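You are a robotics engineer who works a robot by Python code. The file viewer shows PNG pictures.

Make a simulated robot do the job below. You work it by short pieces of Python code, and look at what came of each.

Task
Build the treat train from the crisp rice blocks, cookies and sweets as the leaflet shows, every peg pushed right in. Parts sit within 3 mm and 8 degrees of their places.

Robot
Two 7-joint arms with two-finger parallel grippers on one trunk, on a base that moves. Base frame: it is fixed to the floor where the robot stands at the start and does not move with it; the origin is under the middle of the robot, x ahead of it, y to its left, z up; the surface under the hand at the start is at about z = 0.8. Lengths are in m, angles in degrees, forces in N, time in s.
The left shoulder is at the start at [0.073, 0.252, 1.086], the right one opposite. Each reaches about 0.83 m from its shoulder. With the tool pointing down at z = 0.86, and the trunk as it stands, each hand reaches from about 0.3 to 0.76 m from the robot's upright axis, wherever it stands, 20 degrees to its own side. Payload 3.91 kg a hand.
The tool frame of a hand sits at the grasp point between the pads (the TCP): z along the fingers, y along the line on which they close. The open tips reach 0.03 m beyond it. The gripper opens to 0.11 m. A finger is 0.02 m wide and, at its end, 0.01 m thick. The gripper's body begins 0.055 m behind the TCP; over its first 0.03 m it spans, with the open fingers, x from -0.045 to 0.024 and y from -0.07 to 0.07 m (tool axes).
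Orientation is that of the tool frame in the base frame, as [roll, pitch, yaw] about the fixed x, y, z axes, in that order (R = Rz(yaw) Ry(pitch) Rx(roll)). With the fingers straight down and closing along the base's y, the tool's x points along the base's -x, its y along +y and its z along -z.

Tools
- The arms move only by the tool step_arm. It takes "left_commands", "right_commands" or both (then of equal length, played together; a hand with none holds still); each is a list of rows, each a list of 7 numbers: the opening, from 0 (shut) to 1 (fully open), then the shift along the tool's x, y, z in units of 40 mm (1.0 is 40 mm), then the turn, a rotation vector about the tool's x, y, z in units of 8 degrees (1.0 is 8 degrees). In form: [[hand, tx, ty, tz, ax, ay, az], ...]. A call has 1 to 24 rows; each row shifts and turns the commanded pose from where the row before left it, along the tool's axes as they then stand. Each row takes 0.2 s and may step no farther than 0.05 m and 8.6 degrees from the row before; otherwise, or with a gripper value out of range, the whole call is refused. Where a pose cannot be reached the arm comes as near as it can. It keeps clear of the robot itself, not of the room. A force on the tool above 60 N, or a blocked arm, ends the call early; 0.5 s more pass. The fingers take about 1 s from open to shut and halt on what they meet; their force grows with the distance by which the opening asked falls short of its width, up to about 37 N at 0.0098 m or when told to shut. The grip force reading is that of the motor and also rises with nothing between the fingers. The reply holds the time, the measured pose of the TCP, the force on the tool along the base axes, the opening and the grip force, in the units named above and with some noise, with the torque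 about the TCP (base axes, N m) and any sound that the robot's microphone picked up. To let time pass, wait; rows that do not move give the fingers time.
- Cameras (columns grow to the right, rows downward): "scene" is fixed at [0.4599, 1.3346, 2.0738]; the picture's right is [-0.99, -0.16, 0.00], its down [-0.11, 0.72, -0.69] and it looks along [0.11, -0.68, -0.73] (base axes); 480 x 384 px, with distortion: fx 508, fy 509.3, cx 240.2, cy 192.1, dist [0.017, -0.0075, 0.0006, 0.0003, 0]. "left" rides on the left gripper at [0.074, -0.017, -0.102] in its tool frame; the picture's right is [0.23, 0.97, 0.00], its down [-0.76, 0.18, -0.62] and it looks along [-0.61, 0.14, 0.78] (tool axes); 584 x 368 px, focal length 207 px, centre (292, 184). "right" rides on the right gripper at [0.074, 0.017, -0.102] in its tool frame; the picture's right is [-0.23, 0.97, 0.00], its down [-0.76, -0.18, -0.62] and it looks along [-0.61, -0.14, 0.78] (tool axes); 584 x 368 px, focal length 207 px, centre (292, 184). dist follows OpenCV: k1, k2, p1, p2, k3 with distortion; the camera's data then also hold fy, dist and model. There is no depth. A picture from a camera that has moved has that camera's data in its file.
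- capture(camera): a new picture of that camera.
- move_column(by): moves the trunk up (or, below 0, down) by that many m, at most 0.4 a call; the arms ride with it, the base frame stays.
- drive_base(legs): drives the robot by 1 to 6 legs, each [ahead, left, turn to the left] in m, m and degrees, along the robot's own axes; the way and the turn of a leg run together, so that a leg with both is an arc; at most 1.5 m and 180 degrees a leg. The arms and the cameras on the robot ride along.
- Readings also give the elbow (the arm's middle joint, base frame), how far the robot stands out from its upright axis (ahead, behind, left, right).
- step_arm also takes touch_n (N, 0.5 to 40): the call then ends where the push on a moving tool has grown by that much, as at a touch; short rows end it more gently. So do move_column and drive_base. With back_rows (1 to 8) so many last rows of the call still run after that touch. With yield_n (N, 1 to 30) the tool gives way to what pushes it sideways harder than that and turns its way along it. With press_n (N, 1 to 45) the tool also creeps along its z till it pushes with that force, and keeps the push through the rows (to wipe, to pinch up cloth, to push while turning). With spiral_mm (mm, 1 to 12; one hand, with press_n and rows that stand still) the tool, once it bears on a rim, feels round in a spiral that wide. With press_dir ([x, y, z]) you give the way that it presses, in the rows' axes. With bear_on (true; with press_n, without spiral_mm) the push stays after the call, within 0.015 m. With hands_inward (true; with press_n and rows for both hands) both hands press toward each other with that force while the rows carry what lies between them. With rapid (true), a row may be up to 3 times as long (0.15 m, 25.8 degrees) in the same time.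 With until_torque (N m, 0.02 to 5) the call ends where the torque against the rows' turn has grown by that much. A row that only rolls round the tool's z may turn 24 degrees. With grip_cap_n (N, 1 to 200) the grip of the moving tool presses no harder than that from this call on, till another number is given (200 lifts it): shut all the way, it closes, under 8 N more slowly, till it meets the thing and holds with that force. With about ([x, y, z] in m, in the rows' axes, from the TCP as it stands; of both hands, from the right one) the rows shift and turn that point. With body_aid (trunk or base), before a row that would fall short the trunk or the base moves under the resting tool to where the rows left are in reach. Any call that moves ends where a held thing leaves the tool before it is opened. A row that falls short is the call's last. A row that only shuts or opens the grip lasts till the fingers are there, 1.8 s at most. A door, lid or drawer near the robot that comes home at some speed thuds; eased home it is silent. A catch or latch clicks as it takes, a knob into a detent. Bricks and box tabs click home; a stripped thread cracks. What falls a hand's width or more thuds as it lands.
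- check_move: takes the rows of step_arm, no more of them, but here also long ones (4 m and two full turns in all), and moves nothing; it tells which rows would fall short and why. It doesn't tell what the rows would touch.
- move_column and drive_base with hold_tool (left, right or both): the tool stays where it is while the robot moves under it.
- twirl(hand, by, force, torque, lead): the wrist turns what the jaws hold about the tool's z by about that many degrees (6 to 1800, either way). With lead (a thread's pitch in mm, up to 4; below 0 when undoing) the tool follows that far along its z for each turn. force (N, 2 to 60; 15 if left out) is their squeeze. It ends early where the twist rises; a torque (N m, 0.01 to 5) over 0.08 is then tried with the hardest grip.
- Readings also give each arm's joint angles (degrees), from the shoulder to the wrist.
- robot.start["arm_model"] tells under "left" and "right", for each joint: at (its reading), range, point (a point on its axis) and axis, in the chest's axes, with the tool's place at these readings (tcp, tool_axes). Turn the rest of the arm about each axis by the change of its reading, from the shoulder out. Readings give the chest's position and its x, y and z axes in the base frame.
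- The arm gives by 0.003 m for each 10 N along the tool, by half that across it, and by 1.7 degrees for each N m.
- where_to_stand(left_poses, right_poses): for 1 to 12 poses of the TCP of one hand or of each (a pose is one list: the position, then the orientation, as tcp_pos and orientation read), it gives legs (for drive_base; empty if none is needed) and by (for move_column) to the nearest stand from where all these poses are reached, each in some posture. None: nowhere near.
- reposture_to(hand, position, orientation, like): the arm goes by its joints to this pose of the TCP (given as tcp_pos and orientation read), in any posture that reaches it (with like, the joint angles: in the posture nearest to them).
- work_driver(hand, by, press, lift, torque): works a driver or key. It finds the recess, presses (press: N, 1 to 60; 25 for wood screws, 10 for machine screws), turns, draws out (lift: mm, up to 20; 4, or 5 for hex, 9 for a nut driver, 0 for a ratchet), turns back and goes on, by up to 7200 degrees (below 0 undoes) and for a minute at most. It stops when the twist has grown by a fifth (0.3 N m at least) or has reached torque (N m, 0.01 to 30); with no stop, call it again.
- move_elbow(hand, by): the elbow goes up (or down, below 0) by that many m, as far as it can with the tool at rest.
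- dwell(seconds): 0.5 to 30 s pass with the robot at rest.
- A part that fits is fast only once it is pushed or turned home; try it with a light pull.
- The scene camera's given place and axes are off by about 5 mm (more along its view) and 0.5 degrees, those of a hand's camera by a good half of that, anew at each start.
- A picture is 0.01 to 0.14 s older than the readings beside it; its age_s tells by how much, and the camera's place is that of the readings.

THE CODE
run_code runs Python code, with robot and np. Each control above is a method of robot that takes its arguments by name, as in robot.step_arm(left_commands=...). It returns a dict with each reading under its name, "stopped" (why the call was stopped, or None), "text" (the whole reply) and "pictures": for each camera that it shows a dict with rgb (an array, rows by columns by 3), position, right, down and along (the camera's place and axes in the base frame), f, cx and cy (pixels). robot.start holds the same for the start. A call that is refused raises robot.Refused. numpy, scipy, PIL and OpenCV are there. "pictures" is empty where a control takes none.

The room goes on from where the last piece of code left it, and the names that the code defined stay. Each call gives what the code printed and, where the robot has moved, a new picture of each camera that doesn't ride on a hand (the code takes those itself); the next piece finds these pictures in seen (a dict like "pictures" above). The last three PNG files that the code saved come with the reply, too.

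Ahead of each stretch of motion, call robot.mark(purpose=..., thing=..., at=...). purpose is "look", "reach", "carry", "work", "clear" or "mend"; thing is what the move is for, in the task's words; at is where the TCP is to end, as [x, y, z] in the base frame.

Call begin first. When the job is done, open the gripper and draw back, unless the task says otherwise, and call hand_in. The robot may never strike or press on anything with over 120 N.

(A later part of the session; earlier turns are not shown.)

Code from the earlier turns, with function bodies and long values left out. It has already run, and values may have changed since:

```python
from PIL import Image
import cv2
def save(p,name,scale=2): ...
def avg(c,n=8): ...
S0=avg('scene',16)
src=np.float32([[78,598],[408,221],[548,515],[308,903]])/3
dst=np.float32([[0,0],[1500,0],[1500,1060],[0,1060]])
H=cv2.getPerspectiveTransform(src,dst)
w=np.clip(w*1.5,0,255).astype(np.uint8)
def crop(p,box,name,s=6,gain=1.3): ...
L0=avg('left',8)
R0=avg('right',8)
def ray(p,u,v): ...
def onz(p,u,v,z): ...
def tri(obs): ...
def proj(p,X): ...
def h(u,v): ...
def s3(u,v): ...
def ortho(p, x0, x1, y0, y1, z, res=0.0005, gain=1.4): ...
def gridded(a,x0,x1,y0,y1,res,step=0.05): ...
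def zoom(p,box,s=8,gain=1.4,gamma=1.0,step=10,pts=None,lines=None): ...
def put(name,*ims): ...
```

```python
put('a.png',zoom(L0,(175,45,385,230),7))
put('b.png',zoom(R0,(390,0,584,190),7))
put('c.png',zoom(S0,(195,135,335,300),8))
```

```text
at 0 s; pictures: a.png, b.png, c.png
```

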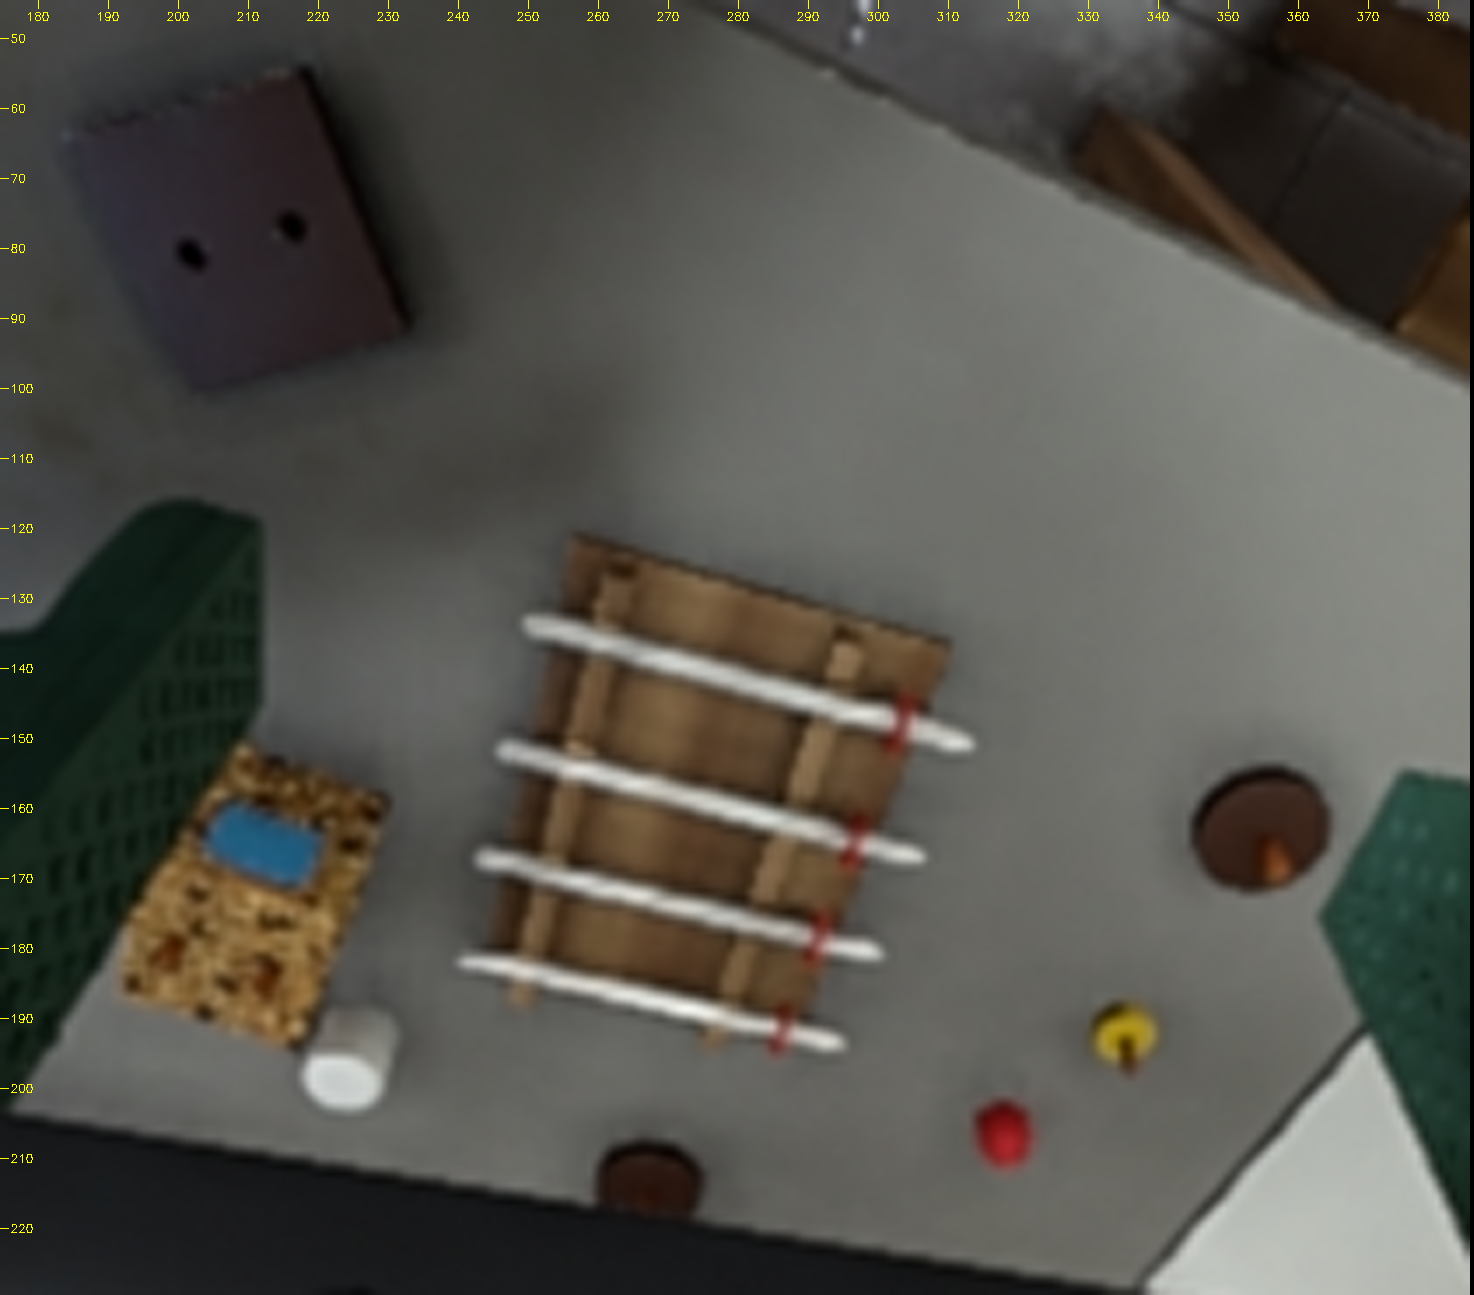

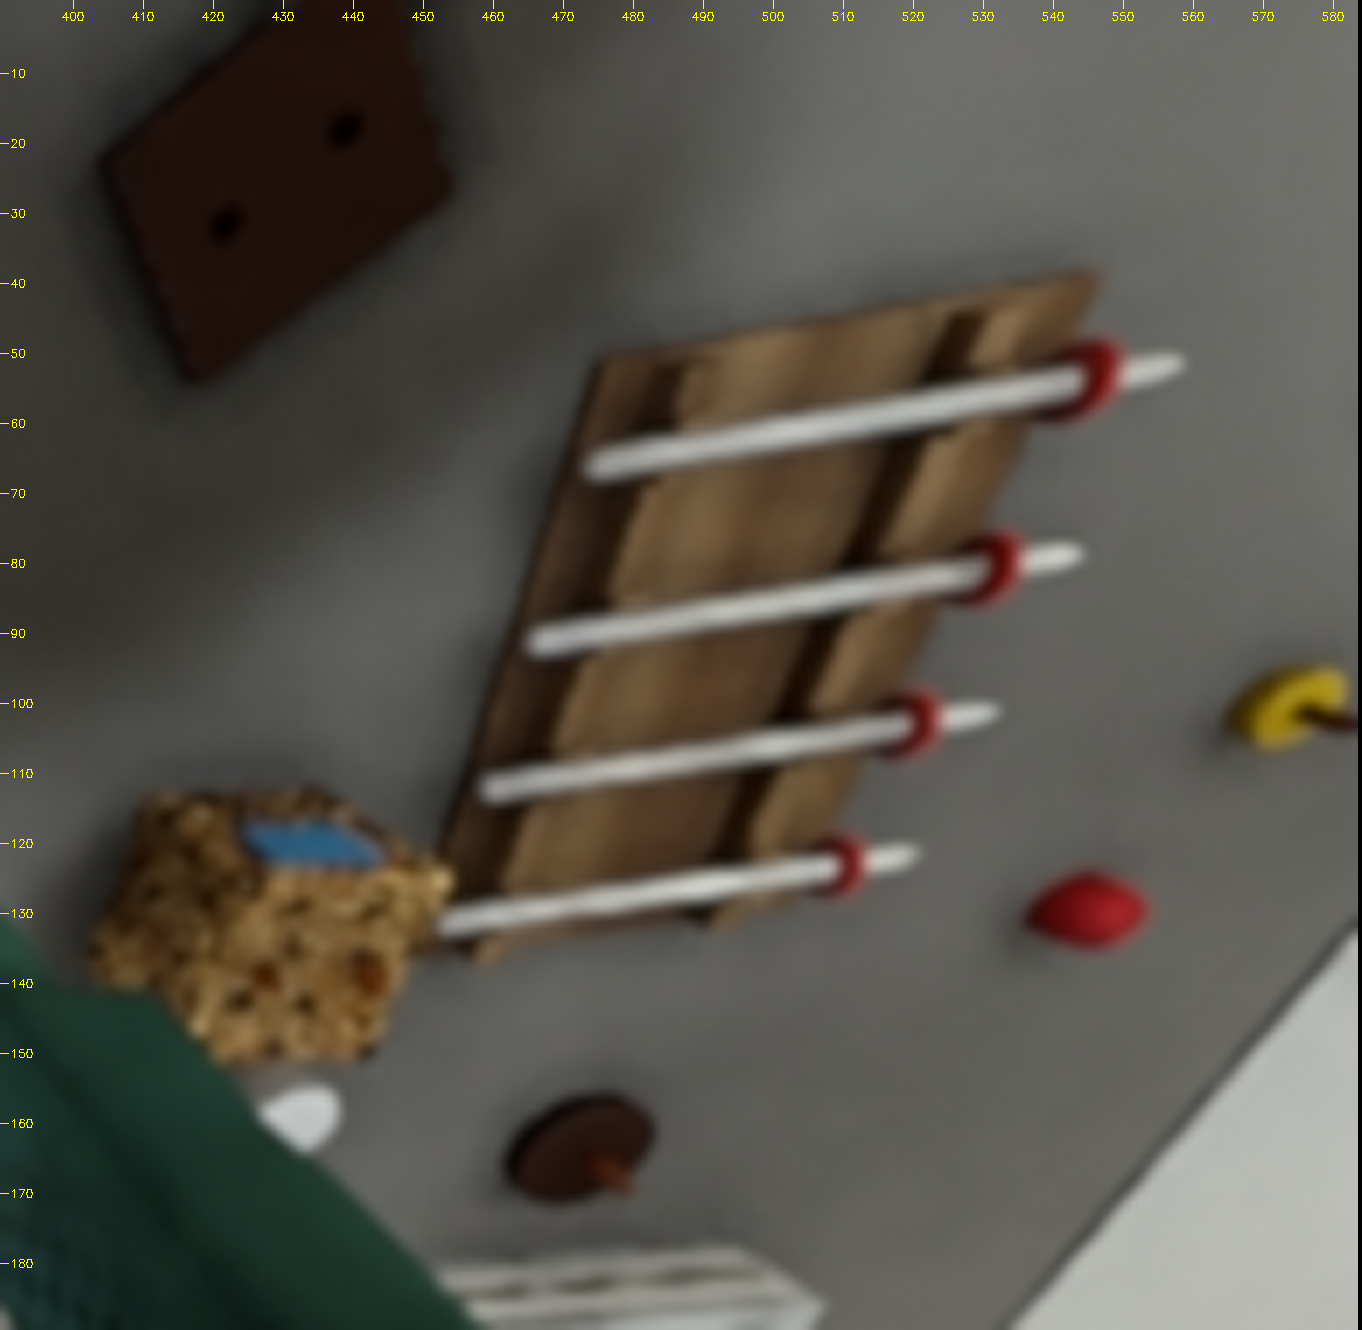

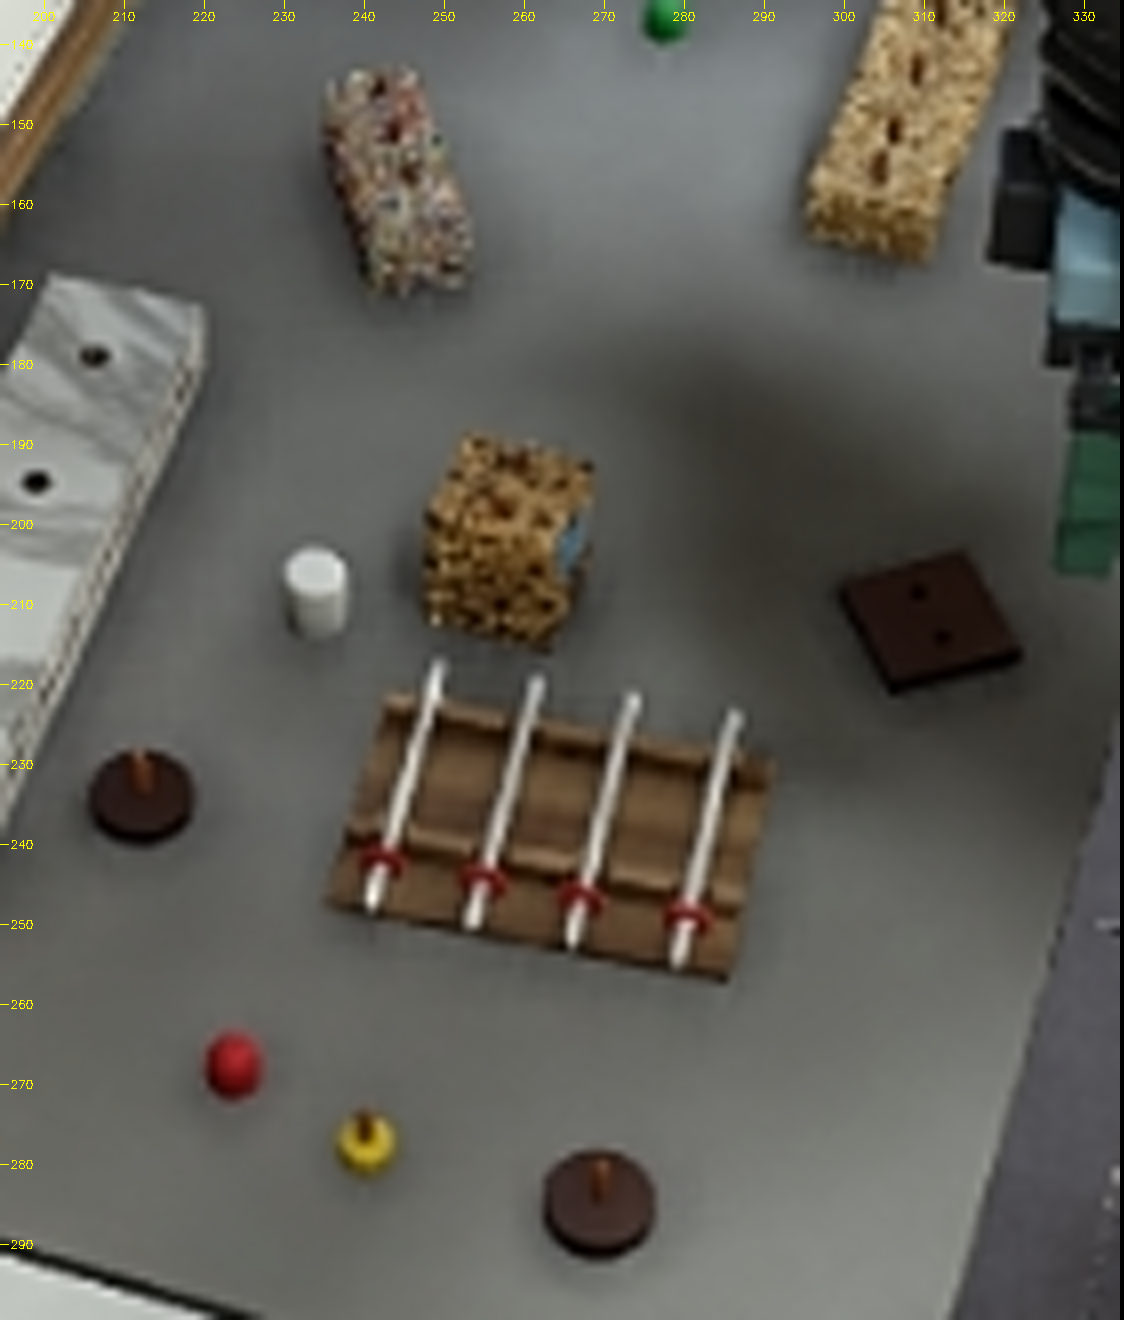

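```python
from scipy.spatial.transform import Rotation as Rot
from scipy.optimize import least_squares
def Z(box,s):
    return lambda x,y:(box[0]+(x+.5)/s-.5, box[1]+(y+.5)/s-.5)
zl=Z((175,45),7); zr=Z((390,0),7); zs=Z((195,135),8)
zl2=Z((0,15),10); zr2=Z((155,55),9); zs2=Z((270,115),12)
V={'S0':S0,'L0':L0,'R0':R0}
S0['cam']='scene';L0['cam']='left';R0['cam']='right'
OBS={} # name -> {view:(u,v,sigma)}
def ob(name,view,uv,sig=0.4): OBS.setdefault(name,{})[view]=(uv[0],uv[1],sig)
for n,l,r_,s in [
 ('roofh1',(191,254),(226,225),(918,592)),('roofh2',(292,227),(344,129),(942,638)),
 ('st1a',(527,624),(590,467),(735,712)),('st2a',(500,750),(532,642),(633,695)),('st3a',(478,858),(485,789),(537,678)),('st4a',(461,961),(443,922),(438,661)),
 ('st1b',(972,743),(1182,362),(678,965)),('st2b',(923,856),(1081,553),(572,945)),('st3b',(881,953),(997,712),(472,927)),('st4b',(843,1043),(917,853),(372,908)),
 ('ring1',(902,722),(1085,380),(688,915)),('ring2',(854,841),(990,568),(580,897)),('ring3',(818,939),(912,724),(481,879)),('ring4',(783,1030),(838,866),(381,861)),
 ('red',(1004,1134),(1089,911),(234,1067)),
 ('tray2',(953,640),(1101,268),(727,982)),('tray1',(572,536),(597,358),(774,762)),
 ]:
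    ob(n,'L0',zl(*l));ob(n,'R0',zr(*r_));ob(n,'S0',zs(*s))
ob('cp1tip','L0',zl2(335,589));ob('cp1tip','R0',zr2(1213,362));ob('cp1tip','S0',zs2(420,477),0.7)
ob('cp2tip','L0',zl2(112,513));ob('cp2tip','R0',zr2(1083,368));ob('cp2tip','S0',zs2(441,420),0.7)
ob('cp1base','L0',zl2(452,577));ob('cp1base','R0',zr2(1218,338));ob('cp1base','S0',zs2(419,508),0.7)
ob('cp2base','L0',zl2(230,501));ob('cp2base','R0',zr2(1086,345));ob('cp2base','S0',zs2(441,449),0.7)
ob('w3tip','R0',zr2(171,380));ob('w3tip','S0',zs2(587,104),0.7)
ob('w1tip','L0',zl(1276,874));ob('w1tip','S0',zs(601,1165))
ob('w2tip','R0',zr(625,1185));ob('w2tip','S0',zs(141,757))
ob('marsh','L0',zl(343,1080));ob('marsh','S0',zs(316,570))
ob('green','R0',zr2(837,877));ob('green','S0',zs2(99,265));ob('green','L0',zl2(85,1012),1.0)
CAL={c:np.zeros(6) for c in ['scene','left','right']}  # camera-frame shift (m), rotvec (rad)
def cal(p,x=None):
    x=CAL[p['cam']] if x is None else x
    Rm=np.stack([p['right'],p['down'],p['along']],1)
    U,_,Vt=np.linalg.svd(Rm); Rm=U@Vt
    q=dict(p); q['position']=p['position']+Rm@x[:3]
    Rn=Rm@Rot.from_rotvec(x[3:6]).as_matrix()
    q['right'],q['down'],q['along']=Rn.T
    return q
PTS={}
def bundle(verbose=True,extra=None):
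    names=[n for n in OBS if len(OBS[n])>=2]
    X0=[tri([(cal(V[v]),o[0],o[1]) for v,o in OBS[n].items()])[0] for n in names]
    cams=['scene','left','right']
    byview={v:[(i,)+OBS[n][v] for i,n in enumerate(names) if v in OBS[n]] for v in V}
    byview={v:np.array(a) for v,a in byview.items() if a}
    def res(x):
        C={c:x[6*i:6*i+6] for i,c in enumerate(cams)}; X=x[18:].reshape(-1,3); out=[]
        for v,a in byview.items():
            q=cal(V[v],C[V[v]['cam']]); out.append(((proj(q,X[a[:,0].astype(int)])-a[:,1:3])/a[:,3:4]).ravel())
        out.append(C['scene']/np.array([.005,.005,.01,.009,.009,.009]))
        for c in cams[1:]: out.append(C[c]/np.array([.003,.003,.003,.005,.005,.005]))
        if extra: out.append(extra(C,dict(zip(names,X))))
        return np.concatenate(out)
    s=least_squares(res,np.concatenate([CAL[c] for c in cams]+X0),loss='soft_l1',f_scale=2,x_scale=0.001)
    for i,c in enumerate(cams): CAL[c]=s.x[6*i:6*i+6]
    for n,X in zip(names,s.x[18:].reshape(-1,3)): PTS[n]=X
    sd=np.sqrt(np.diag(np.linalg.inv(s.jac.T@s.jac)))
    if verbose:
        for i,c in enumerate(cams): print(c,CAL[c][:3]*1000,np.degrees(CAL[c][3:]),'sd',sd[6*i:6*i+3]*1000,np.degrees(sd[6*i+3:6*i+6]))
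        for n in names:
            print(n,PTS[n],{v:np.round(proj(cal(V[v]),PTS[n])[0]-o[:2],1).tolist() for v,o in OBS[n].items()})
bundle()
```

```text
scene [-0.6681 -0.0904 -3.3566] [ 0.3877 -0.2471 -0.2256] sd [4.5406 4.5519 9.2104] [0.1799 0.1786 0.2608]
left [-2.0431  1.4065  3.4847] [-0.1726  0.1872 -0.0619] sd [2.4884 2.4865 2.7983] [0.2458 0.2226 0.1909]
right [ 0.1723 -2.2067 -3.8926] [ 0.1832 -0.0356  0.041 ] sd [2.6075 2.6215 2.8106] [0.2593 0.2235 0.1861]
roofh1 [0.4157 0.1749 0.8078] {'L0': [0.0, 0.2], 'R0': [-0.1, -0.2], 'S0': [-0.1, -0.1]}
roofh2 [0.4038 0.1985 0.8075] {'L0': [0.1, -0.1], 'R0': [0.0, 0.1], 'S0': [0.1, -0.1]}
st1a [0.486  0.2641 0.8198] {'L0': [-0.2, -0.3], 'R0': [0.2, 0.1], 'S0': [-0.5, 0.1]}
st2a [0.5268 0.261  0.8202] {'L0': [-0.0, -0.2], 'R0': [0.1, 0.1], 'S0': [-0.2, -0.1]}
st3a [0.5658 0.2584 0.8208] {'L0': [0.1, -0.1], 'R0': [-0.0, 0.1], 'S0': [0.0, -0.1]}
st4a [0.6064 0.2565 0.8211] {'L0': [0.1, -0.3], 'R0': [0.0, 0.4], 'S0': [0.2, -0.1]}
st1b [0.4938 0.3932 0.8204] {'L0': [-0.1, -0.1], 'R0': [0.1, 0.0], 'S0': [-0.1, 0.0]}
st2b [0.535  0.3902 0.8207] {'L0': [0.0, 0.1], 'R0': [-0.0, -0.1], 'S0': [-0.1, -0.0]}
st3b [0.5742 0.3876 0.8208] {'L0': [0.1, 0.2], 'R0': [-0.1, -0.2], 'S0': [-0.1, -0.2]}
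st4b [0.6142 0.3845 0.8203] {'L0': [0.0, -0.1], 'R0': [0.0, -0.1], 'S0': [-0.2, -0.1]}
ring1 [0.4919 0.3711 0.8218] {'L0': [-0.4, 0.2], 'R0': [0.0, -0.1], 'S0': [0.1, 0.4]}
ring2 [0.5335 0.3682 0.822 ] {'L0': [0.0, 0.0], 'R0': [-0.0, 0.1], 'S0': [0.3, 0.1]}
ring3 [0.5726 0.366  0.8218] {'L0': [-0.1, 0.1], 'R0': [-0.0, 0.1], 'S0': [0.3, 0.2]}
ring4 [0.613  0.3631 0.8212] {'L0': [-0.1, 0.1], 'R0': [0.0, -0.0], 'S0': [0.1, 0.2]}
red [0.6552 0.4567 0.8073] {'L0': [0.3, -0.0], 'R0': [-0.1, -0.1], 'S0': [-0.2, -0.3]}
tray2 [0.4736 0.3834 0.8012] {'L0': [0.1, 0.4], 'R0': [-0.1, -0.1], 'S0': [0.3, -0.0]}
tray1 [0.4666 0.2718 0.8014] {'L0': [-0.1, -0.3], 'R0': [0.1, 0.2], 'S0': [0.0, 0.1]}
cp1tip [ 0.451  -0.055   0.8456] {'L0': [0.1, 0.3], 'R0': [-0.2, -0.3], 'S0': [0.3, -0.8]}
cp2tip [ 0.4462 -0.0796  0.847 ] {'L0': [0.1, 0.1], 'R0': [-0.1, -0.1], 'S0': [0.4, -0.6]}
cp1base [ 0.4517 -0.0539  0.8289] {'L0': [-0.0, -0.1], 'R0': [0.1, 0.1], 'S0': [-0.3, 0.2]}
cp2base [ 0.4469 -0.0799  0.8303] {'L0': [-0.0, -0.2], 'R0': [0.1, 0.2], 'S0': [-0.2, 0.3]}
w3tip [ 0.4115 -0.2663  0.8231] {'R0': [0.0, -0.0], 'S0': [-0.0, -0.0]}
w1tip [0.5114 0.4935 0.8291] {'L0': [0.0, -0.0], 'S0': [-0.1, -0.0]}
w2tip [0.7148 0.332  0.8284] {'R0': [-0.0, 0.0], 'S0': [0.1, 0.0]}
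marsh [0.6631 0.2219 0.8275] {'L0': [-0.1, 0.1], 'S0': [0.1, 0.2]}
green [ 0.5614 -0.1811  0.8051] {'R0': [-0.0, -0.1], 'S0': [-0.1, 0.0], 'L0': [-0.2, 0.3]}
at 0 s; pictures: none, as the robot has not moved
```

```python
Lc,Rc,Sc=cal(L0),cal(R0),cal(S0)
def Rz(a): return Rot.from_euler('z',a,degrees=True).as_matrix()
# chassis frame: X toward the front, origin bottom centre
def chpt(x,q):
    return np.array([x[0],x[1],x[2]])+Rz(x[3])@(np.array(q)*np.array([x[4]/2,x[5]/2,x[6]]))
# front is toward -y ; train-left = +x world ; train-right = -x world (near side)
cobs=[(Lc,zl2(700,392),(-1,-1,0)),(Lc,zl2(765,728),(-1,1,0)),(Lc,zl2(598,795),(-1,1,1)),(Lc,zl2(520,415),(-1,-1,1)),
      (Rc,zr2(402,228),(1,-1,1)),(Rc,zr2(485,527),(1,1,1)),(Rc,zr2(1302,484),(-1,1,1)),(Rc,zr2(1293,165),(-1,-1,1)),(Rc,zr2(455,197),(1,-1,0)),(Rc,zr2(1285,140),(-1,-1,0)),
      (Sc,zs2(305,603),(-1,1,0)),(Sc,zs2(497,638),(-1,-1,0)),(Sc,zs2(450,174),(1,1,1)),(Sc,zs2(633,206),(1,-1,1)),(Sc,zs2(312,525),(-1,1,1))]
f=lambda x:np.concatenate([proj(p,chpt(x,q))[0]-np.array(uv) for p,uv,q in cobs])
s=least_squares(f,[.435,-.125,.797,-100,.165,.056,.033]); CH=s.x; print(CH,np.round(s.fun,1))
def onplane(p,u,v,P0,n):
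    o,d=ray(p,u,v); return o+d*((P0-o)@n)/(d@n)
Rch=Rz(CH[3])
loc=lambda X:Rch.T@(X-CH[:3])
for uv in [zl2(310,314),zl2(238,296),zl2(382,333),zl2(0,138)]:
    print('hole',loc(onplane(Lc,*uv,chpt(CH,(0,-1,0)),Rch[:,1])))
for uv in [zr2(1118,177),zr2(560,210)]:
    print('hole R',loc(onplane(Rc,*uv,chpt(CH,(0,-1,0)),Rch[:,1])))
for uv in [zr2(1218,338),zr2(1086,345),zr2(865,355),zr2(651,375)]:
    print('peg',loc(onz(Rc,*uv,CH[2]+CH[6])))
def boxlines(p,x):
    import itertools
    L=[]
    cs=list(itertools.product([-1,1],[-1,1],[0,1]))
    for a in cs:
        for b in cs:
            if a<b and sum(i!=j for i,j in zip(a,b))==1: L.append(proj(p,np.array([chpt(x,a),chpt(x,b)])))
    return L
def circ(c,r,n=(0,0,1),N=40):
    n=np.array(n,float); n/=np.linalg.norm(n); a=np.cross(n,[1,0.1,0.03]); a/=np.linalg.norm(a); b=np.cross(n,a)
    t=np.linspace(0,2*np.pi,N); return np.array(c)+r*(np.outer(np.cos(t),a)+np.outer(np.sin(t),b))
put('a.png',zoom(L0,(0,15,95,130),8,lines=boxlines(Lc,CH)),zoom(S0,(270,115,335,175),12,lines=boxlines(Sc,CH)))
def wl(p,c,z0=0.797,t=0.008,r=0.021,pl=0.018):
    return [proj(p,circ([c[0],c[1],z0],r)),proj(p,circ([c[0],c[1],z0+t],r)),proj(p,np.array([[c[0],c[1],z0+t],[c[0],c[1],z0+t+pl]]))]
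put('b.png',zoom(R0,(160,72,200,112),12,lines=wl(Rc,PTS['w3tip'])),zoom(R0,(45,10,95,55),12,gain=2),zoom(L0,(335,145,375,185),12,lines=wl(Lc,PTS['w1tip'],0.801)))
```

```text
[  0.4386  -0.1233   0.7977 -99.9098   0.1723   0.0571   0.033 ] [-0.3 -0.3  0.6  1.2  0.9 -0.2 -1.   0.3 -0.5  0.1  0.4 -0.3 -0.1 -0.9 -0.3  0.6 -0.1 -0.4  0.2 -0.2  0.1 -0.3 -0.7  0.3  0.3  0.1 -0.4  0.6  0.3 -0.5]
hole [-0.0554 -0.0286  0.0243]
hole [-0.0492 -0.0286  0.0272]
hole [-0.062  -0.0286  0.0217]
hole [-0.0041 -0.0286  0.0066]
hole R [-0.0531 -0.0286  0.0282]
hole R [ 0.0567 -0.0286  0.0249]
peg [-0.0706  0.0005  0.033 ]
peg [-0.0441  0.0003  0.033 ]
peg [ 0.0004 -0.0004  0.033 ]
peg [0.0442 0.0008 0.033 ]
at 0 s; pictures: a.png, b.png
```

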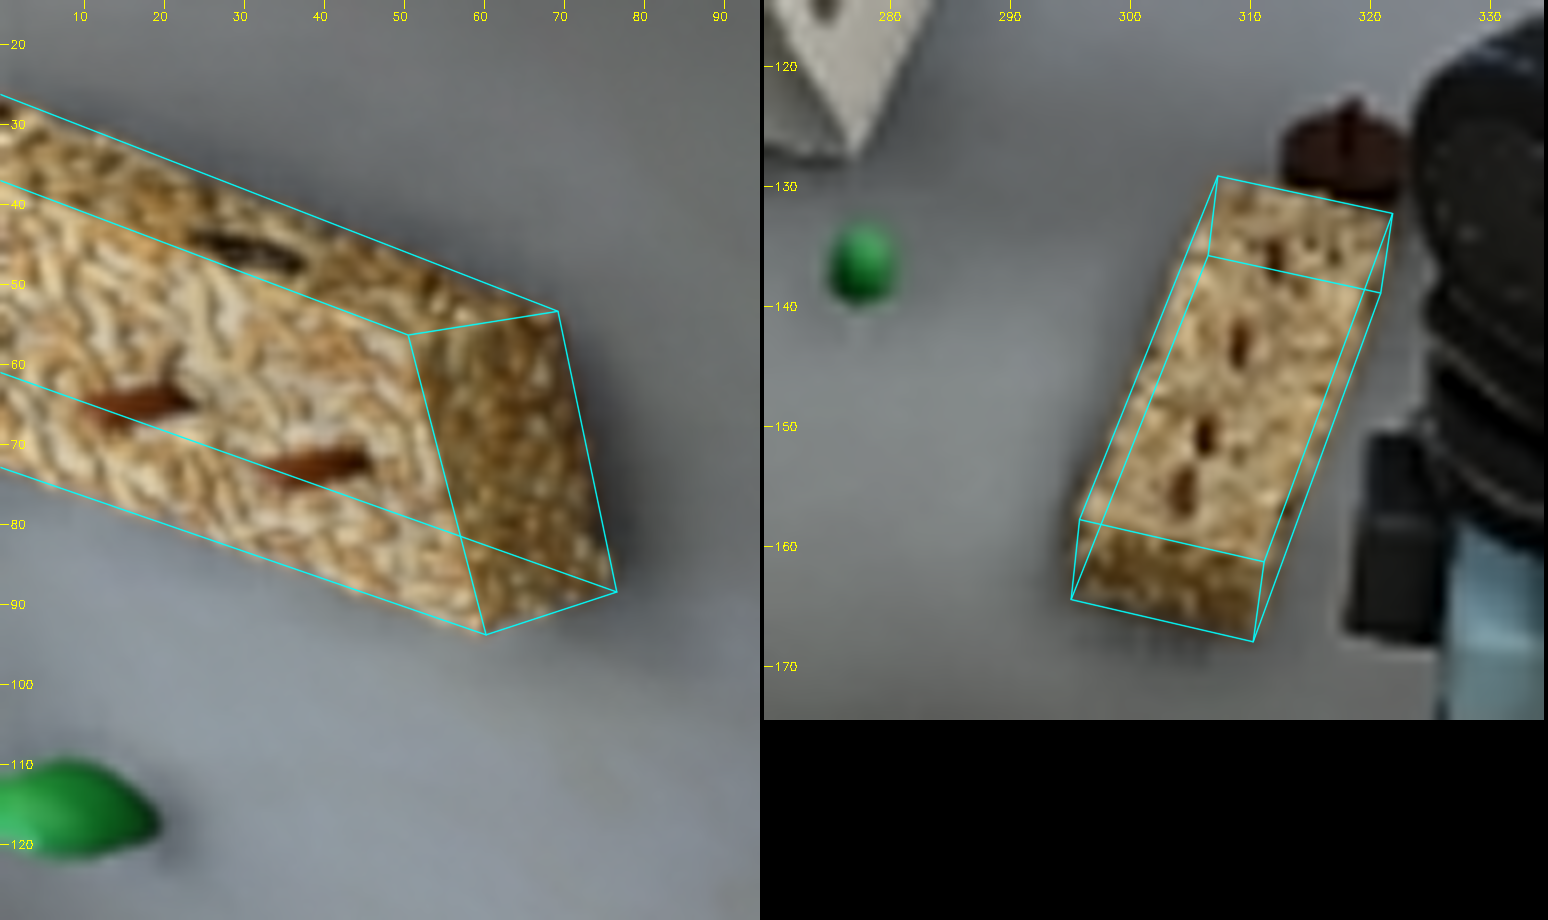

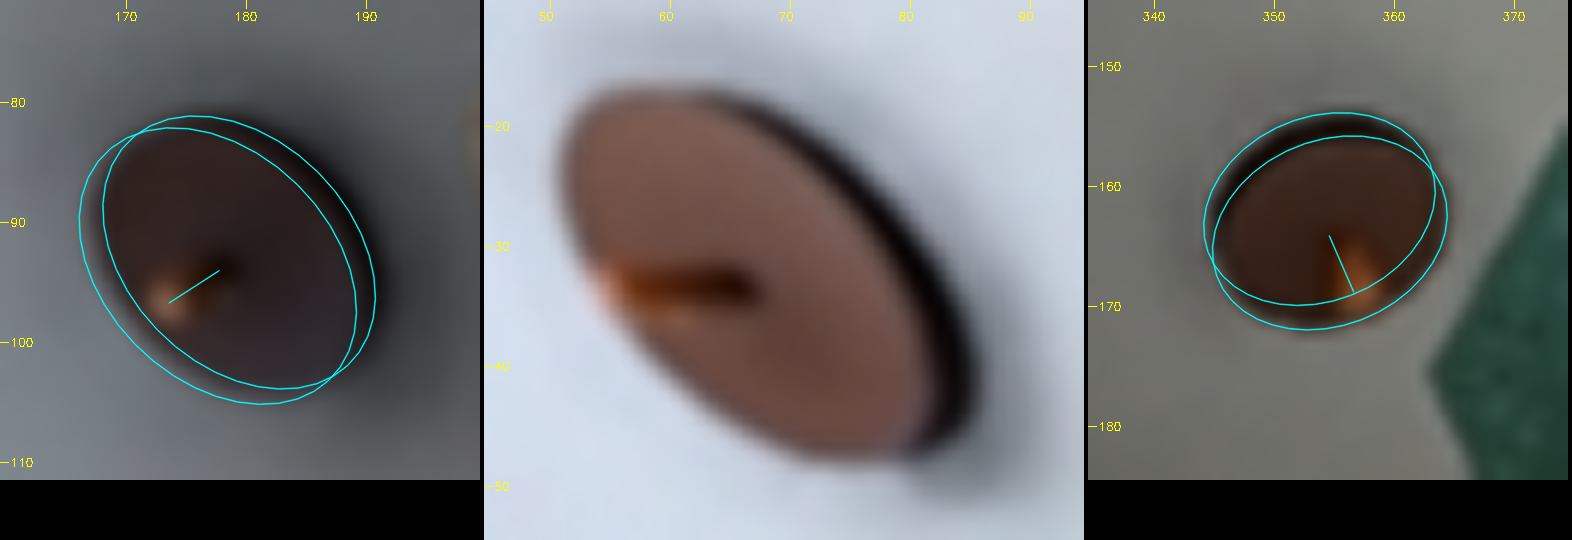

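```python
def Rof(o): return Rot.from_euler('xyz',o,degrees=True).as_matrix()
def pose(r,hand): return np.array(r[hand+'_tcp_pos'],float),Rof(r[hand+'_orientation'])
r=robot.capture(camera='left'); print(r.keys()); print(r['text'])
st=robot.start
print(st['left_tcp_pos'],st['left_orientation'])
for p,hd in [(L0,'left'),(R0,'right')]:
    t,Rm=pose(st,hd); p['t']=t;p['R']=Rm
    print(hd,Rm.T@(p['position']-t),Rm.T@p['right'],Rm.T@p['down'],Rm.T@p['along'])
def fingerlines(p,w):
    q=cal(p);L=[]
    for sg in (-1,1):
        a=np.array([[.01,sg*w/2,-.03],[.01,sg*w/2,.03],[-.01,sg*w/2,.03],[-.01,sg*w/2,-.03]])
        L.append(proj(q,p['t']+a@p['R'].T))
        a=np.array([[.01,sg*w/2,.03],[.01,sg*(w/2+.01),.03],[.01,sg*(w/2+.01),0.0]])
        L.append(proj(q,p['t']+a@p['R'].T))
    return L
put('a.png',zoom(L0,(100,100,230,220),6,gain=2.5,lines=fingerlines(L0,.11)),zoom(L0,(350,140,470,260),6,gain=2.5,lines=fingerlines(L0,.11)))
put('b.png',zoom(R0,(120,140,240,260),6,gain=2.5,lines=fingerlines(R0,.11)),zoom(R0,(355,105,485,225),6,gain=2.5,lines=fingerlines(R0,.11)))
put('c.png',zoom(S0,(295,5,365,120),8),zoom(S0,(305,100,375,215),8))
```

```text
dict_keys(['stopped', 'text', 'taken', 'pictures'])
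taken
[0.3729, 0.3199, 1.0877] [-180.0, 0.1, -180.0]
left [ 0.0753 -0.0162 -0.1018] [ 0.2261  0.9741 -0.0015] [-0.7628  0.1762 -0.6223] [-0.6058  0.1418  0.7829]
right [ 0.0705  0.0144 -0.1011] [-0.2281  0.9736 -0.0015] [-0.7615 -0.1793 -0.6228] [-0.6067 -0.1409  0.7823]
at 0 s; pictures: a.png, b.png, c.png
```

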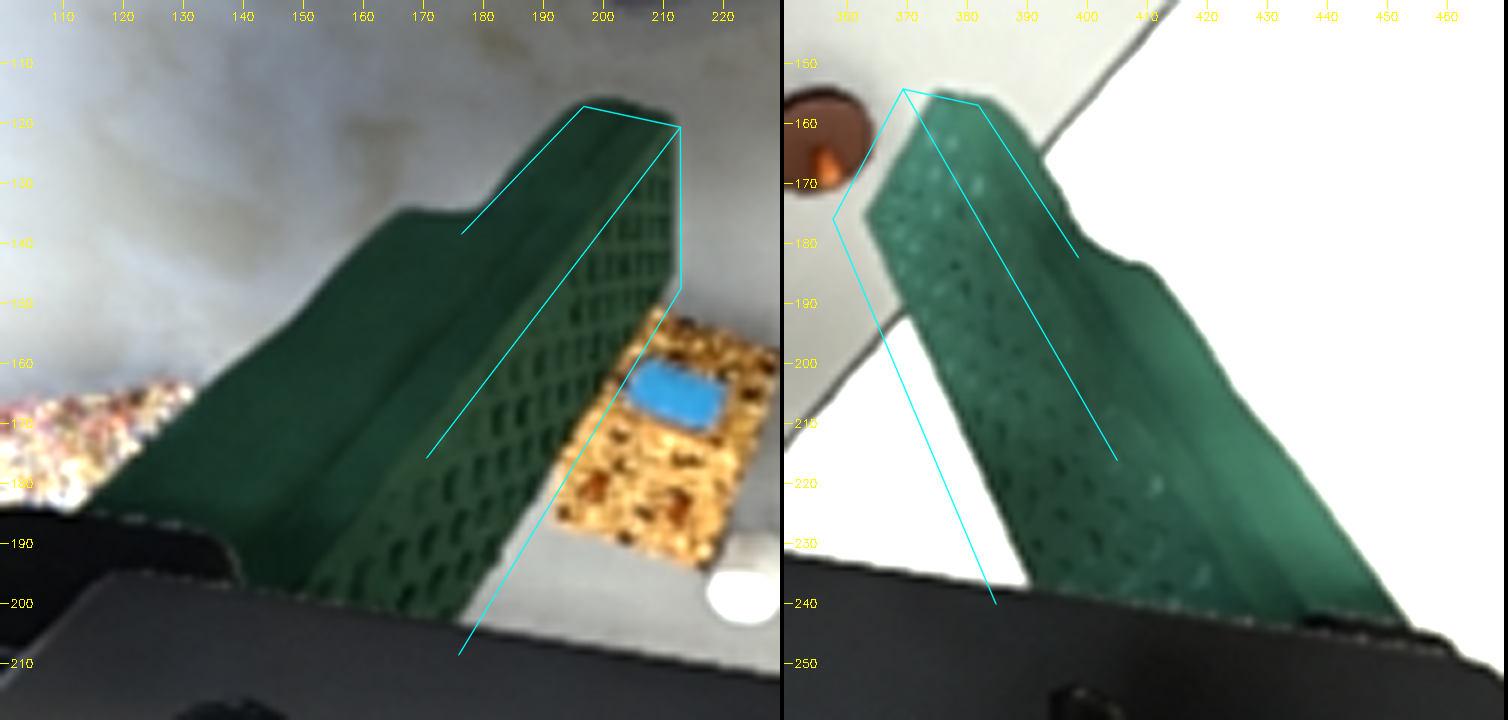

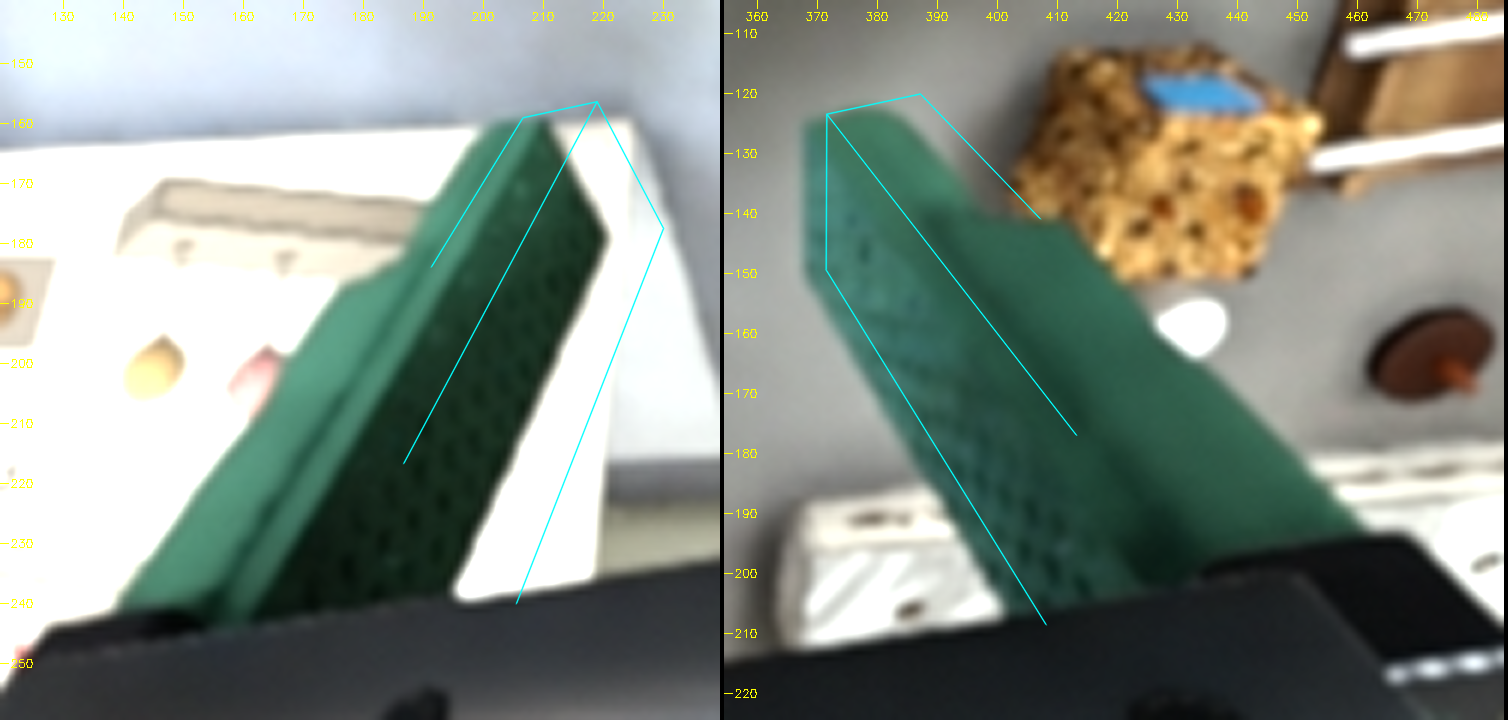

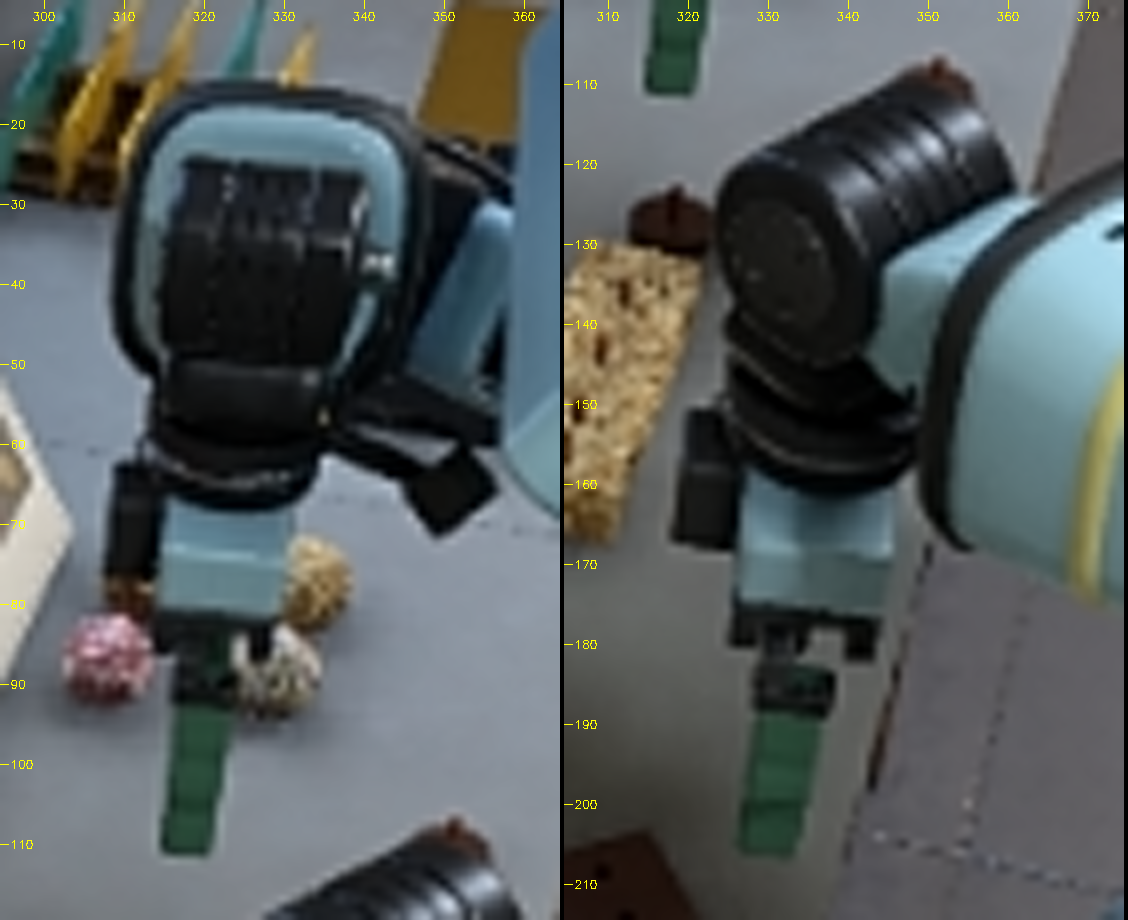

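```python
FOBS=[] # (view, sign y, sign x, width, u, v)
a=Z((100,100),6);b=Z((350,140),6);c=Z((120,140),6);d=Z((355,105),6)
FOBS+=[('L0',-1,1,.11)+a(676,114),('L0',-1,-1,.11)+a(674,272),('L0',1,1,.11)+b(935-784,92),('L0',1,-1,.11)+b(864-784,216),
       ('R0',-1,1,.1098)+c(546,120),('R0',-1,-1,.1098)+c(610,238),('R0',1,1,.1098)+d(803-724,122),('R0',1,-1,.1098)+d(804-724,282)]
FG=np.array([0.,0.03,0.01])  # gap offset per side, tip z, half width
def bundle(verbose=1,show=None):
    global FG
    names=[n for n in OBS if len(OBS[n])>=2]
    X0=[tri([(cal(V[v]),o[0],o[1]) for v,o in OBS[n].items()])[0] for n in names]
    cams=['scene','left','right']
    byview={v:[(i,)+OBS[n][v] for i,n in enumerate(names) if v in OBS[n]] for v in V}
    byview={v:np.array(a) for v,a in byview.items() if a}
    idx={n:i for i,n in enumerate(names)}
    def fres(C,g):
        o=[]
        for v,sy,sx,w,u,vv in FOBS:
            p=V[v]; o.append(proj(cal(p,C[p['cam']]),p['t']+p['R']@np.array([sx*g[2],sy*(w/2+g[0]),g[1]]))[0]-[u,vv])
        return np.array(o)
    def res(x):
        C={c:x[6*i:6*i+6] for i,c in enumerate(cams)}; g=x[18:21]; X=x[21:].reshape(-1,3); out=[]
        for v,a in byview.items():
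            q=cal(V[v],C[V[v]['cam']]); out.append(((proj(q,X[a[:,0].astype(int)])-a[:,1:3])/a[:,3:4]).ravel())
        out.append(C['scene']/np.array([.005,.005,.01,.009,.009,.009]))
        for c in cams[1:]: out.append(C[c]/np.array([.003,.003,.003,.005,.005,.005]))
        out.append(fres(C,g).ravel()/0.6); out.append((g-[0,.03,.01])/np.array([.0015,.002,.0007]))
        for grp in SAMEZ:
            z=np.array([X[idx[n],2] for n in grp if n in idx])
            if len(z)>1: out.append((z-z.mean())/0.0007)
        return np.concatenate(out)
    s=least_squares(res,np.concatenate([CAL[c] for c in cams]+[FG]+X0),loss='soft_l1',f_scale=2,x_scale=0.001)
    for i,c in enumerate(cams): CAL[c]=s.x[6*i:6*i+6]
    FG=s.x[18:21]
    for n,X in zip(names,s.x[21:].reshape(-1,3)): PTS[n]=X
    sd=np.sqrt(np.diag(np.linalg.inv(s.jac.T@s.jac)))
    if verbose:
        for i,c in enumerate(cams): print(c,np.round(CAL[c][:3]*1000,1),np.round(np.degrees(CAL[c][3:]),2),'sd',np.round(sd[6*i:6*i+3]*1000,1),np.round(np.degrees(sd[6*i+3:6*i+6]),2))
        print('finger',FG,sd[18:21],'rms',np.sqrt((fres(CAL,FG)**2).mean()))
        for n in names:
            if show is None or any(v in OBS[n] for v in show): print(n,PTS[n],{v:np.round(proj(cal(V[v]),PTS[n])[0]-o[:2],1).tolist() for v,o in OBS[n].items()} if verbose>1 else '')
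SAMEZ=[['roofh1','roofh2'],['st%d%s'%(i,c) for i in (1,2,3,4) for c in 'ab'],['w1tip','w2tip','w3tip','w4tip'],['tray1','tray2'],['cp1tip','cp2tip','cp3tip','cp4tip']]
bundle()
for p in (L0,R0):
    q=cal(p); print(p['R'].T@(q['position']-p['t']))
AM=st['arm_model']
CHEST=(np.array(st['chest position']),np.array(st['chest axes']).T)
def fk(hand,q,chest=None,full=False):
    cp,cR=chest or CHEST; m=AM[hand]
    Rm=np.eye(3);t=np.zeros(3);pts=[];axs=[]
    for i in range(7):
        p=Rm@np.array(m['point'][i])+t; a=Rm@np.array(m['axis'][i]); a/=np.linalg.norm(a)
        pts.append(cp+cR@p);axs.append(cR@a)
        Ri=Rot.from_rotvec(a*np.radians(q[i]-m['at'][i])).as_matrix()
        Rm=Ri@Rm; t=Ri@(t-p)+p
    T=cp+cR@(Rm@np.array(m['tcp'])+t); RR=cR@Rm@np.array(m['tool_axes']).T
    return (T,RR,np.array(pts),np.array(axs)) if full else (T,RR)
for hd in ('left','right'): print(fk(hd,st[hd+'_joint angles']))
```

```text
scene [-0.4 -1.5 12.2] [ 0.39 -0.19 -0.35] sd [4.4 4.4 7.2] [0.16 0.16 0.2 ]
left [-4.   2.7  5.7] [-0.06  0.26 -0.14] sd [0.6 1.2 2.2] [0.2  0.19 0.12]
right [ 5.  -3.8 -2.2] [ 0.02 -0.08 -0.04] sd [0.5 1.2 2.2] [0.19 0.13 0.11]
finger [0.0012 0.0289 0.0096] [0.0009 0.0018 0.0002] rms 0.38150526252192474
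roofh1 [0.4164 0.1754 0.8118] 
roofh2 [0.4047 0.1986 0.8117] 
st1a [0.4856 0.2634 0.8237] 
st2a [0.5259 0.2606 0.8238] 
st3a [0.5645 0.2582 0.824 ] 
st4a [0.6047 0.2565 0.8241] 
st1b [0.4933 0.3909 0.8237] 
st2b [0.5339 0.3882 0.8238] 
st3b [0.5727 0.3857 0.8239] 
st4b [0.6121 0.3826 0.8237] 
ring1 [0.4915 0.3692 0.825 ] 
ring2 [0.5325 0.3664 0.8252] 
ring3 [0.5711 0.3643 0.8249] 
ring4 [0.611  0.3616 0.8244] 
red [0.6527 0.4542 0.8104] 
tray2 [0.4735 0.3812 0.8046] 
tray1 [0.4665 0.2711 0.8049] 
cp1tip [ 0.4512 -0.0503  0.8504] 
cp2tip [ 0.4467 -0.075   0.8508] 
cp1base [ 0.4521 -0.0495  0.8334] 
cp2base [ 0.4473 -0.075   0.8349] 
w3tip [ 0.412  -0.2563  0.8316] 
w1tip [0.5107 0.4903 0.8317] 
w2tip [0.7117 0.3312 0.8316] 
marsh [0.6608 0.2221 0.8305] 
green [ 0.5604 -0.1748  0.8098] 
[ 0.069  -0.0188 -0.0991]
[ 0.0736  0.0203 -0.1005]
(array([0.3724, 0.3208, 1.0861]), array([[-1.0001,  0.0005, -0.0007],
       [ 0.0004,  1.    ,  0.0004],
       [ 0.0007,  0.0003, -1.0001]]))
(array([ 0.4296, -0.0448,  1.1211]), array([[-1.    , -0.0016,  0.0008],
       [-0.0016,  1.    , -0.0004],
       [-0.0008, -0.0004, -1.    ]]))
at 0 s; pictures: none, as the robot has not moved
```

```python
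def Rx(a): return Rot.from_euler('x',a,degrees=True).as_matrix()
def Ry(a): return Rot.from_euler('y',a,degrees=True).as_matrix()
def Rax(ax,a): ax=np.array(ax,float); return Rot.from_rotvec(ax/np.linalg.norm(ax)*np.radians(a)).as_matrix()
DOWN=np.diag([-1.,1,-1])
def eul(R): return Rot.from_matrix(R).as_euler('xyz',degrees=True)
def rv(R): return Rot.from_matrix(R).as_rotvec()
def ik(hand,T,R,q0,chest=None,wn=0.0003,margin=4):
    lo,hi=np.array(AM[hand]['range']).T; lo=lo+margin;hi=hi-margin
    q0=np.clip(q0,lo+.01,hi-.01)
    def f(q):
        t,Rm=fk(hand,q,chest); return np.concatenate([(t-T)*10,rv(Rm@R.T)*2,(q-q0)*wn*0.1])
    s=least_squares(f,q0,bounds=(lo,hi),max_nfev=60)
    return s.x,np.linalg.norm(s.fun[:3])*100,np.degrees(np.linalg.norm(s.fun[3:6])/2)
def torows(cur,poses,opens):
    t,Rm=cur; rows=[]
    for (t2,R2),o in zip(poses,opens):
        rows.append([float(o)]+(Rm.T@(t2-t)/0.04).tolist()+(np.degrees(rv(Rm.T@R2))/8).tolist()); t,Rm=t2,R2
    return rows
NOW=dict(st)
def cur(hand): return pose(NOW,hand)
def chk(left=None,right=None):
    kw={}
    if left is not None: kw['left_commands']=torows(cur('left'),left,[0.6]*len(left))
    if right is not None: kw['right_commands']=torows(cur('right'),right,[0.6]*len(right))
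    try: r=robot.check_move(**kw); return r['text']
    except robot.Refused as e: return 'REFUSED '+str(e)
ZT=0.803
W={'w1':np.array([.5107,.4903]),'w2':np.array([.7117,.3312]),'w3':np.array([.412,-.2563])}
W['w4']=onz(cal(R0),66.5,33.3,ZT+.008)[:2]; print(W)
for n,xy,hd in [('w1',W['w1'],'left'),('w2',W['w2'],'left'),('red',(.653,.454),'left'),('lamp',(.6,.483),'left'),('marsh',(.661,.222),'left'),('w3',W['w3'],'right'),('w4',W['w4'],'right'),('boiler',(.66,-.025),'right')]:
    T=np.array([xy[0],xy[1],ZT+.031])
    print(n,ik(hd,T,DOWN,st[hd+'_joint angles']))
    print('   ',chk(**{hd:[(T+[0,0,.08],DOWN),(T,DOWN)]}))
    print('   ',robot.where_to_stand(**{hd+'_poses':[T.tolist()+[180,0,180]]})['text'])
```

```text
{'w1': array([0.5107, 0.4903]), 'w2': array([0.7117, 0.3312]), 'w3': array([ 0.412 , -0.2563]), 'w4': array([ 0.2886, -0.3801])}
w1 (array([ -23.1039,  122.9975,   23.8301,   88.086 ,  -66.4746,   58.1568, -166.9514]), np.float64(0.00020115390682952939), np.float64(4.1672301347040546e-05))
    every row is in reach
    legs: []
by: 0.0
w2 (array([ -62.    ,  143.    ,   83.4921,   57.9099,  -88.407 ,   73.2067, -158.9588]), np.float64(33.59823052987916), np.float64(8.76484140206087))
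    left hand would fall short: row 1, 2 (row 1: joint 2 at its end (1 is at the shoulder); short by 0.052 m and 0.0 degrees; the last pose is in reach with the trunk moved by -0.05 m; with body_aid the robot looks for a place from which the rows are in reach)
    legs: [[0.15, 0.0, 0.0]]
by: 0.0
red (array([ -62.    ,  136.3411,   82.4713,   52.8191,  -88.1699,   79.5895, -168.    ]), np.float64(9.12061202625074), np.float64(3.8887609670419794))
    left hand would fall short: row 1, 2 (row 1: joint 7 at its end (1 is at the shoulder); short by 0.012 m and 1.0 degrees; another posture of the arm reaches the last pose; with body_aid the robot looks for a place from which the rows are in reach)
    legs: [[0.15, 0.0, 0.0]]
by: 0.0
lamp (array([ -62.    ,  125.7812,   83.0175,   64.9479,  -88.5594,   80.5053, -168.    ]), np.float64(3.4360237363007453), np.float64(1.6462327938177097))
    every row is in reach
    legs: [[0.075, 0.0, 0.0]]
by: 0.0
marsh (array([ -62.    ,  143.    ,   84.103 ,   76.5671,  -91.272 ,   73.5081, -140.1171]), np.float64(33.30818207409834), np.float64(8.6900960636765))
    left hand would fall short: row 1, 2 (row 1: joint 2 at its end (1 is at the shoulder); short by 0.046 m and 0.0 degrees; another posture of the arm reaches the last pose; with body_aid the robot looks for a place from which the rows are in reach)
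    legs: [[0.075, 0.0, 0.0]]
by: 0.0
w3 (array([  98.6918,   59.1565,  -76.2165,  126.1354, -102.1166,   92.2348, -114.6053]), np.float64(0.0007807536116536617), np.float64(0.0002157590639909277))
    every row is in reach
    legs: []
by: 0.0
w4 (array([  40.9446,  100.0687,  -30.1994,  140.    ,  -96.1108,   70.2638, -132.8934]), np.float64(10.080527199423276), np.float64(2.697595509197889))
    right hand would fall short: row 1, 2 (row 1: joint 4 at its end (1 is at the shoulder); short by 0.058 m and 0.0 degrees; another posture of the arm reaches the last pose; with body_aid the robot looks for a place from which the rows are in reach)
    legs: []
by: 0.0
boiler (array([ 114.3679,   -5.9717,  -88.4782,   31.5274,  -95.1835,   85.7369, -142.3831]), np.float64(0.0009075610865748886), np.float64(0.00022545976141469666))
    every row is in reach
    legs: [[0.15, 0.0, 0.0]]
by: 0.0
at 0 s; pictures: scene
```

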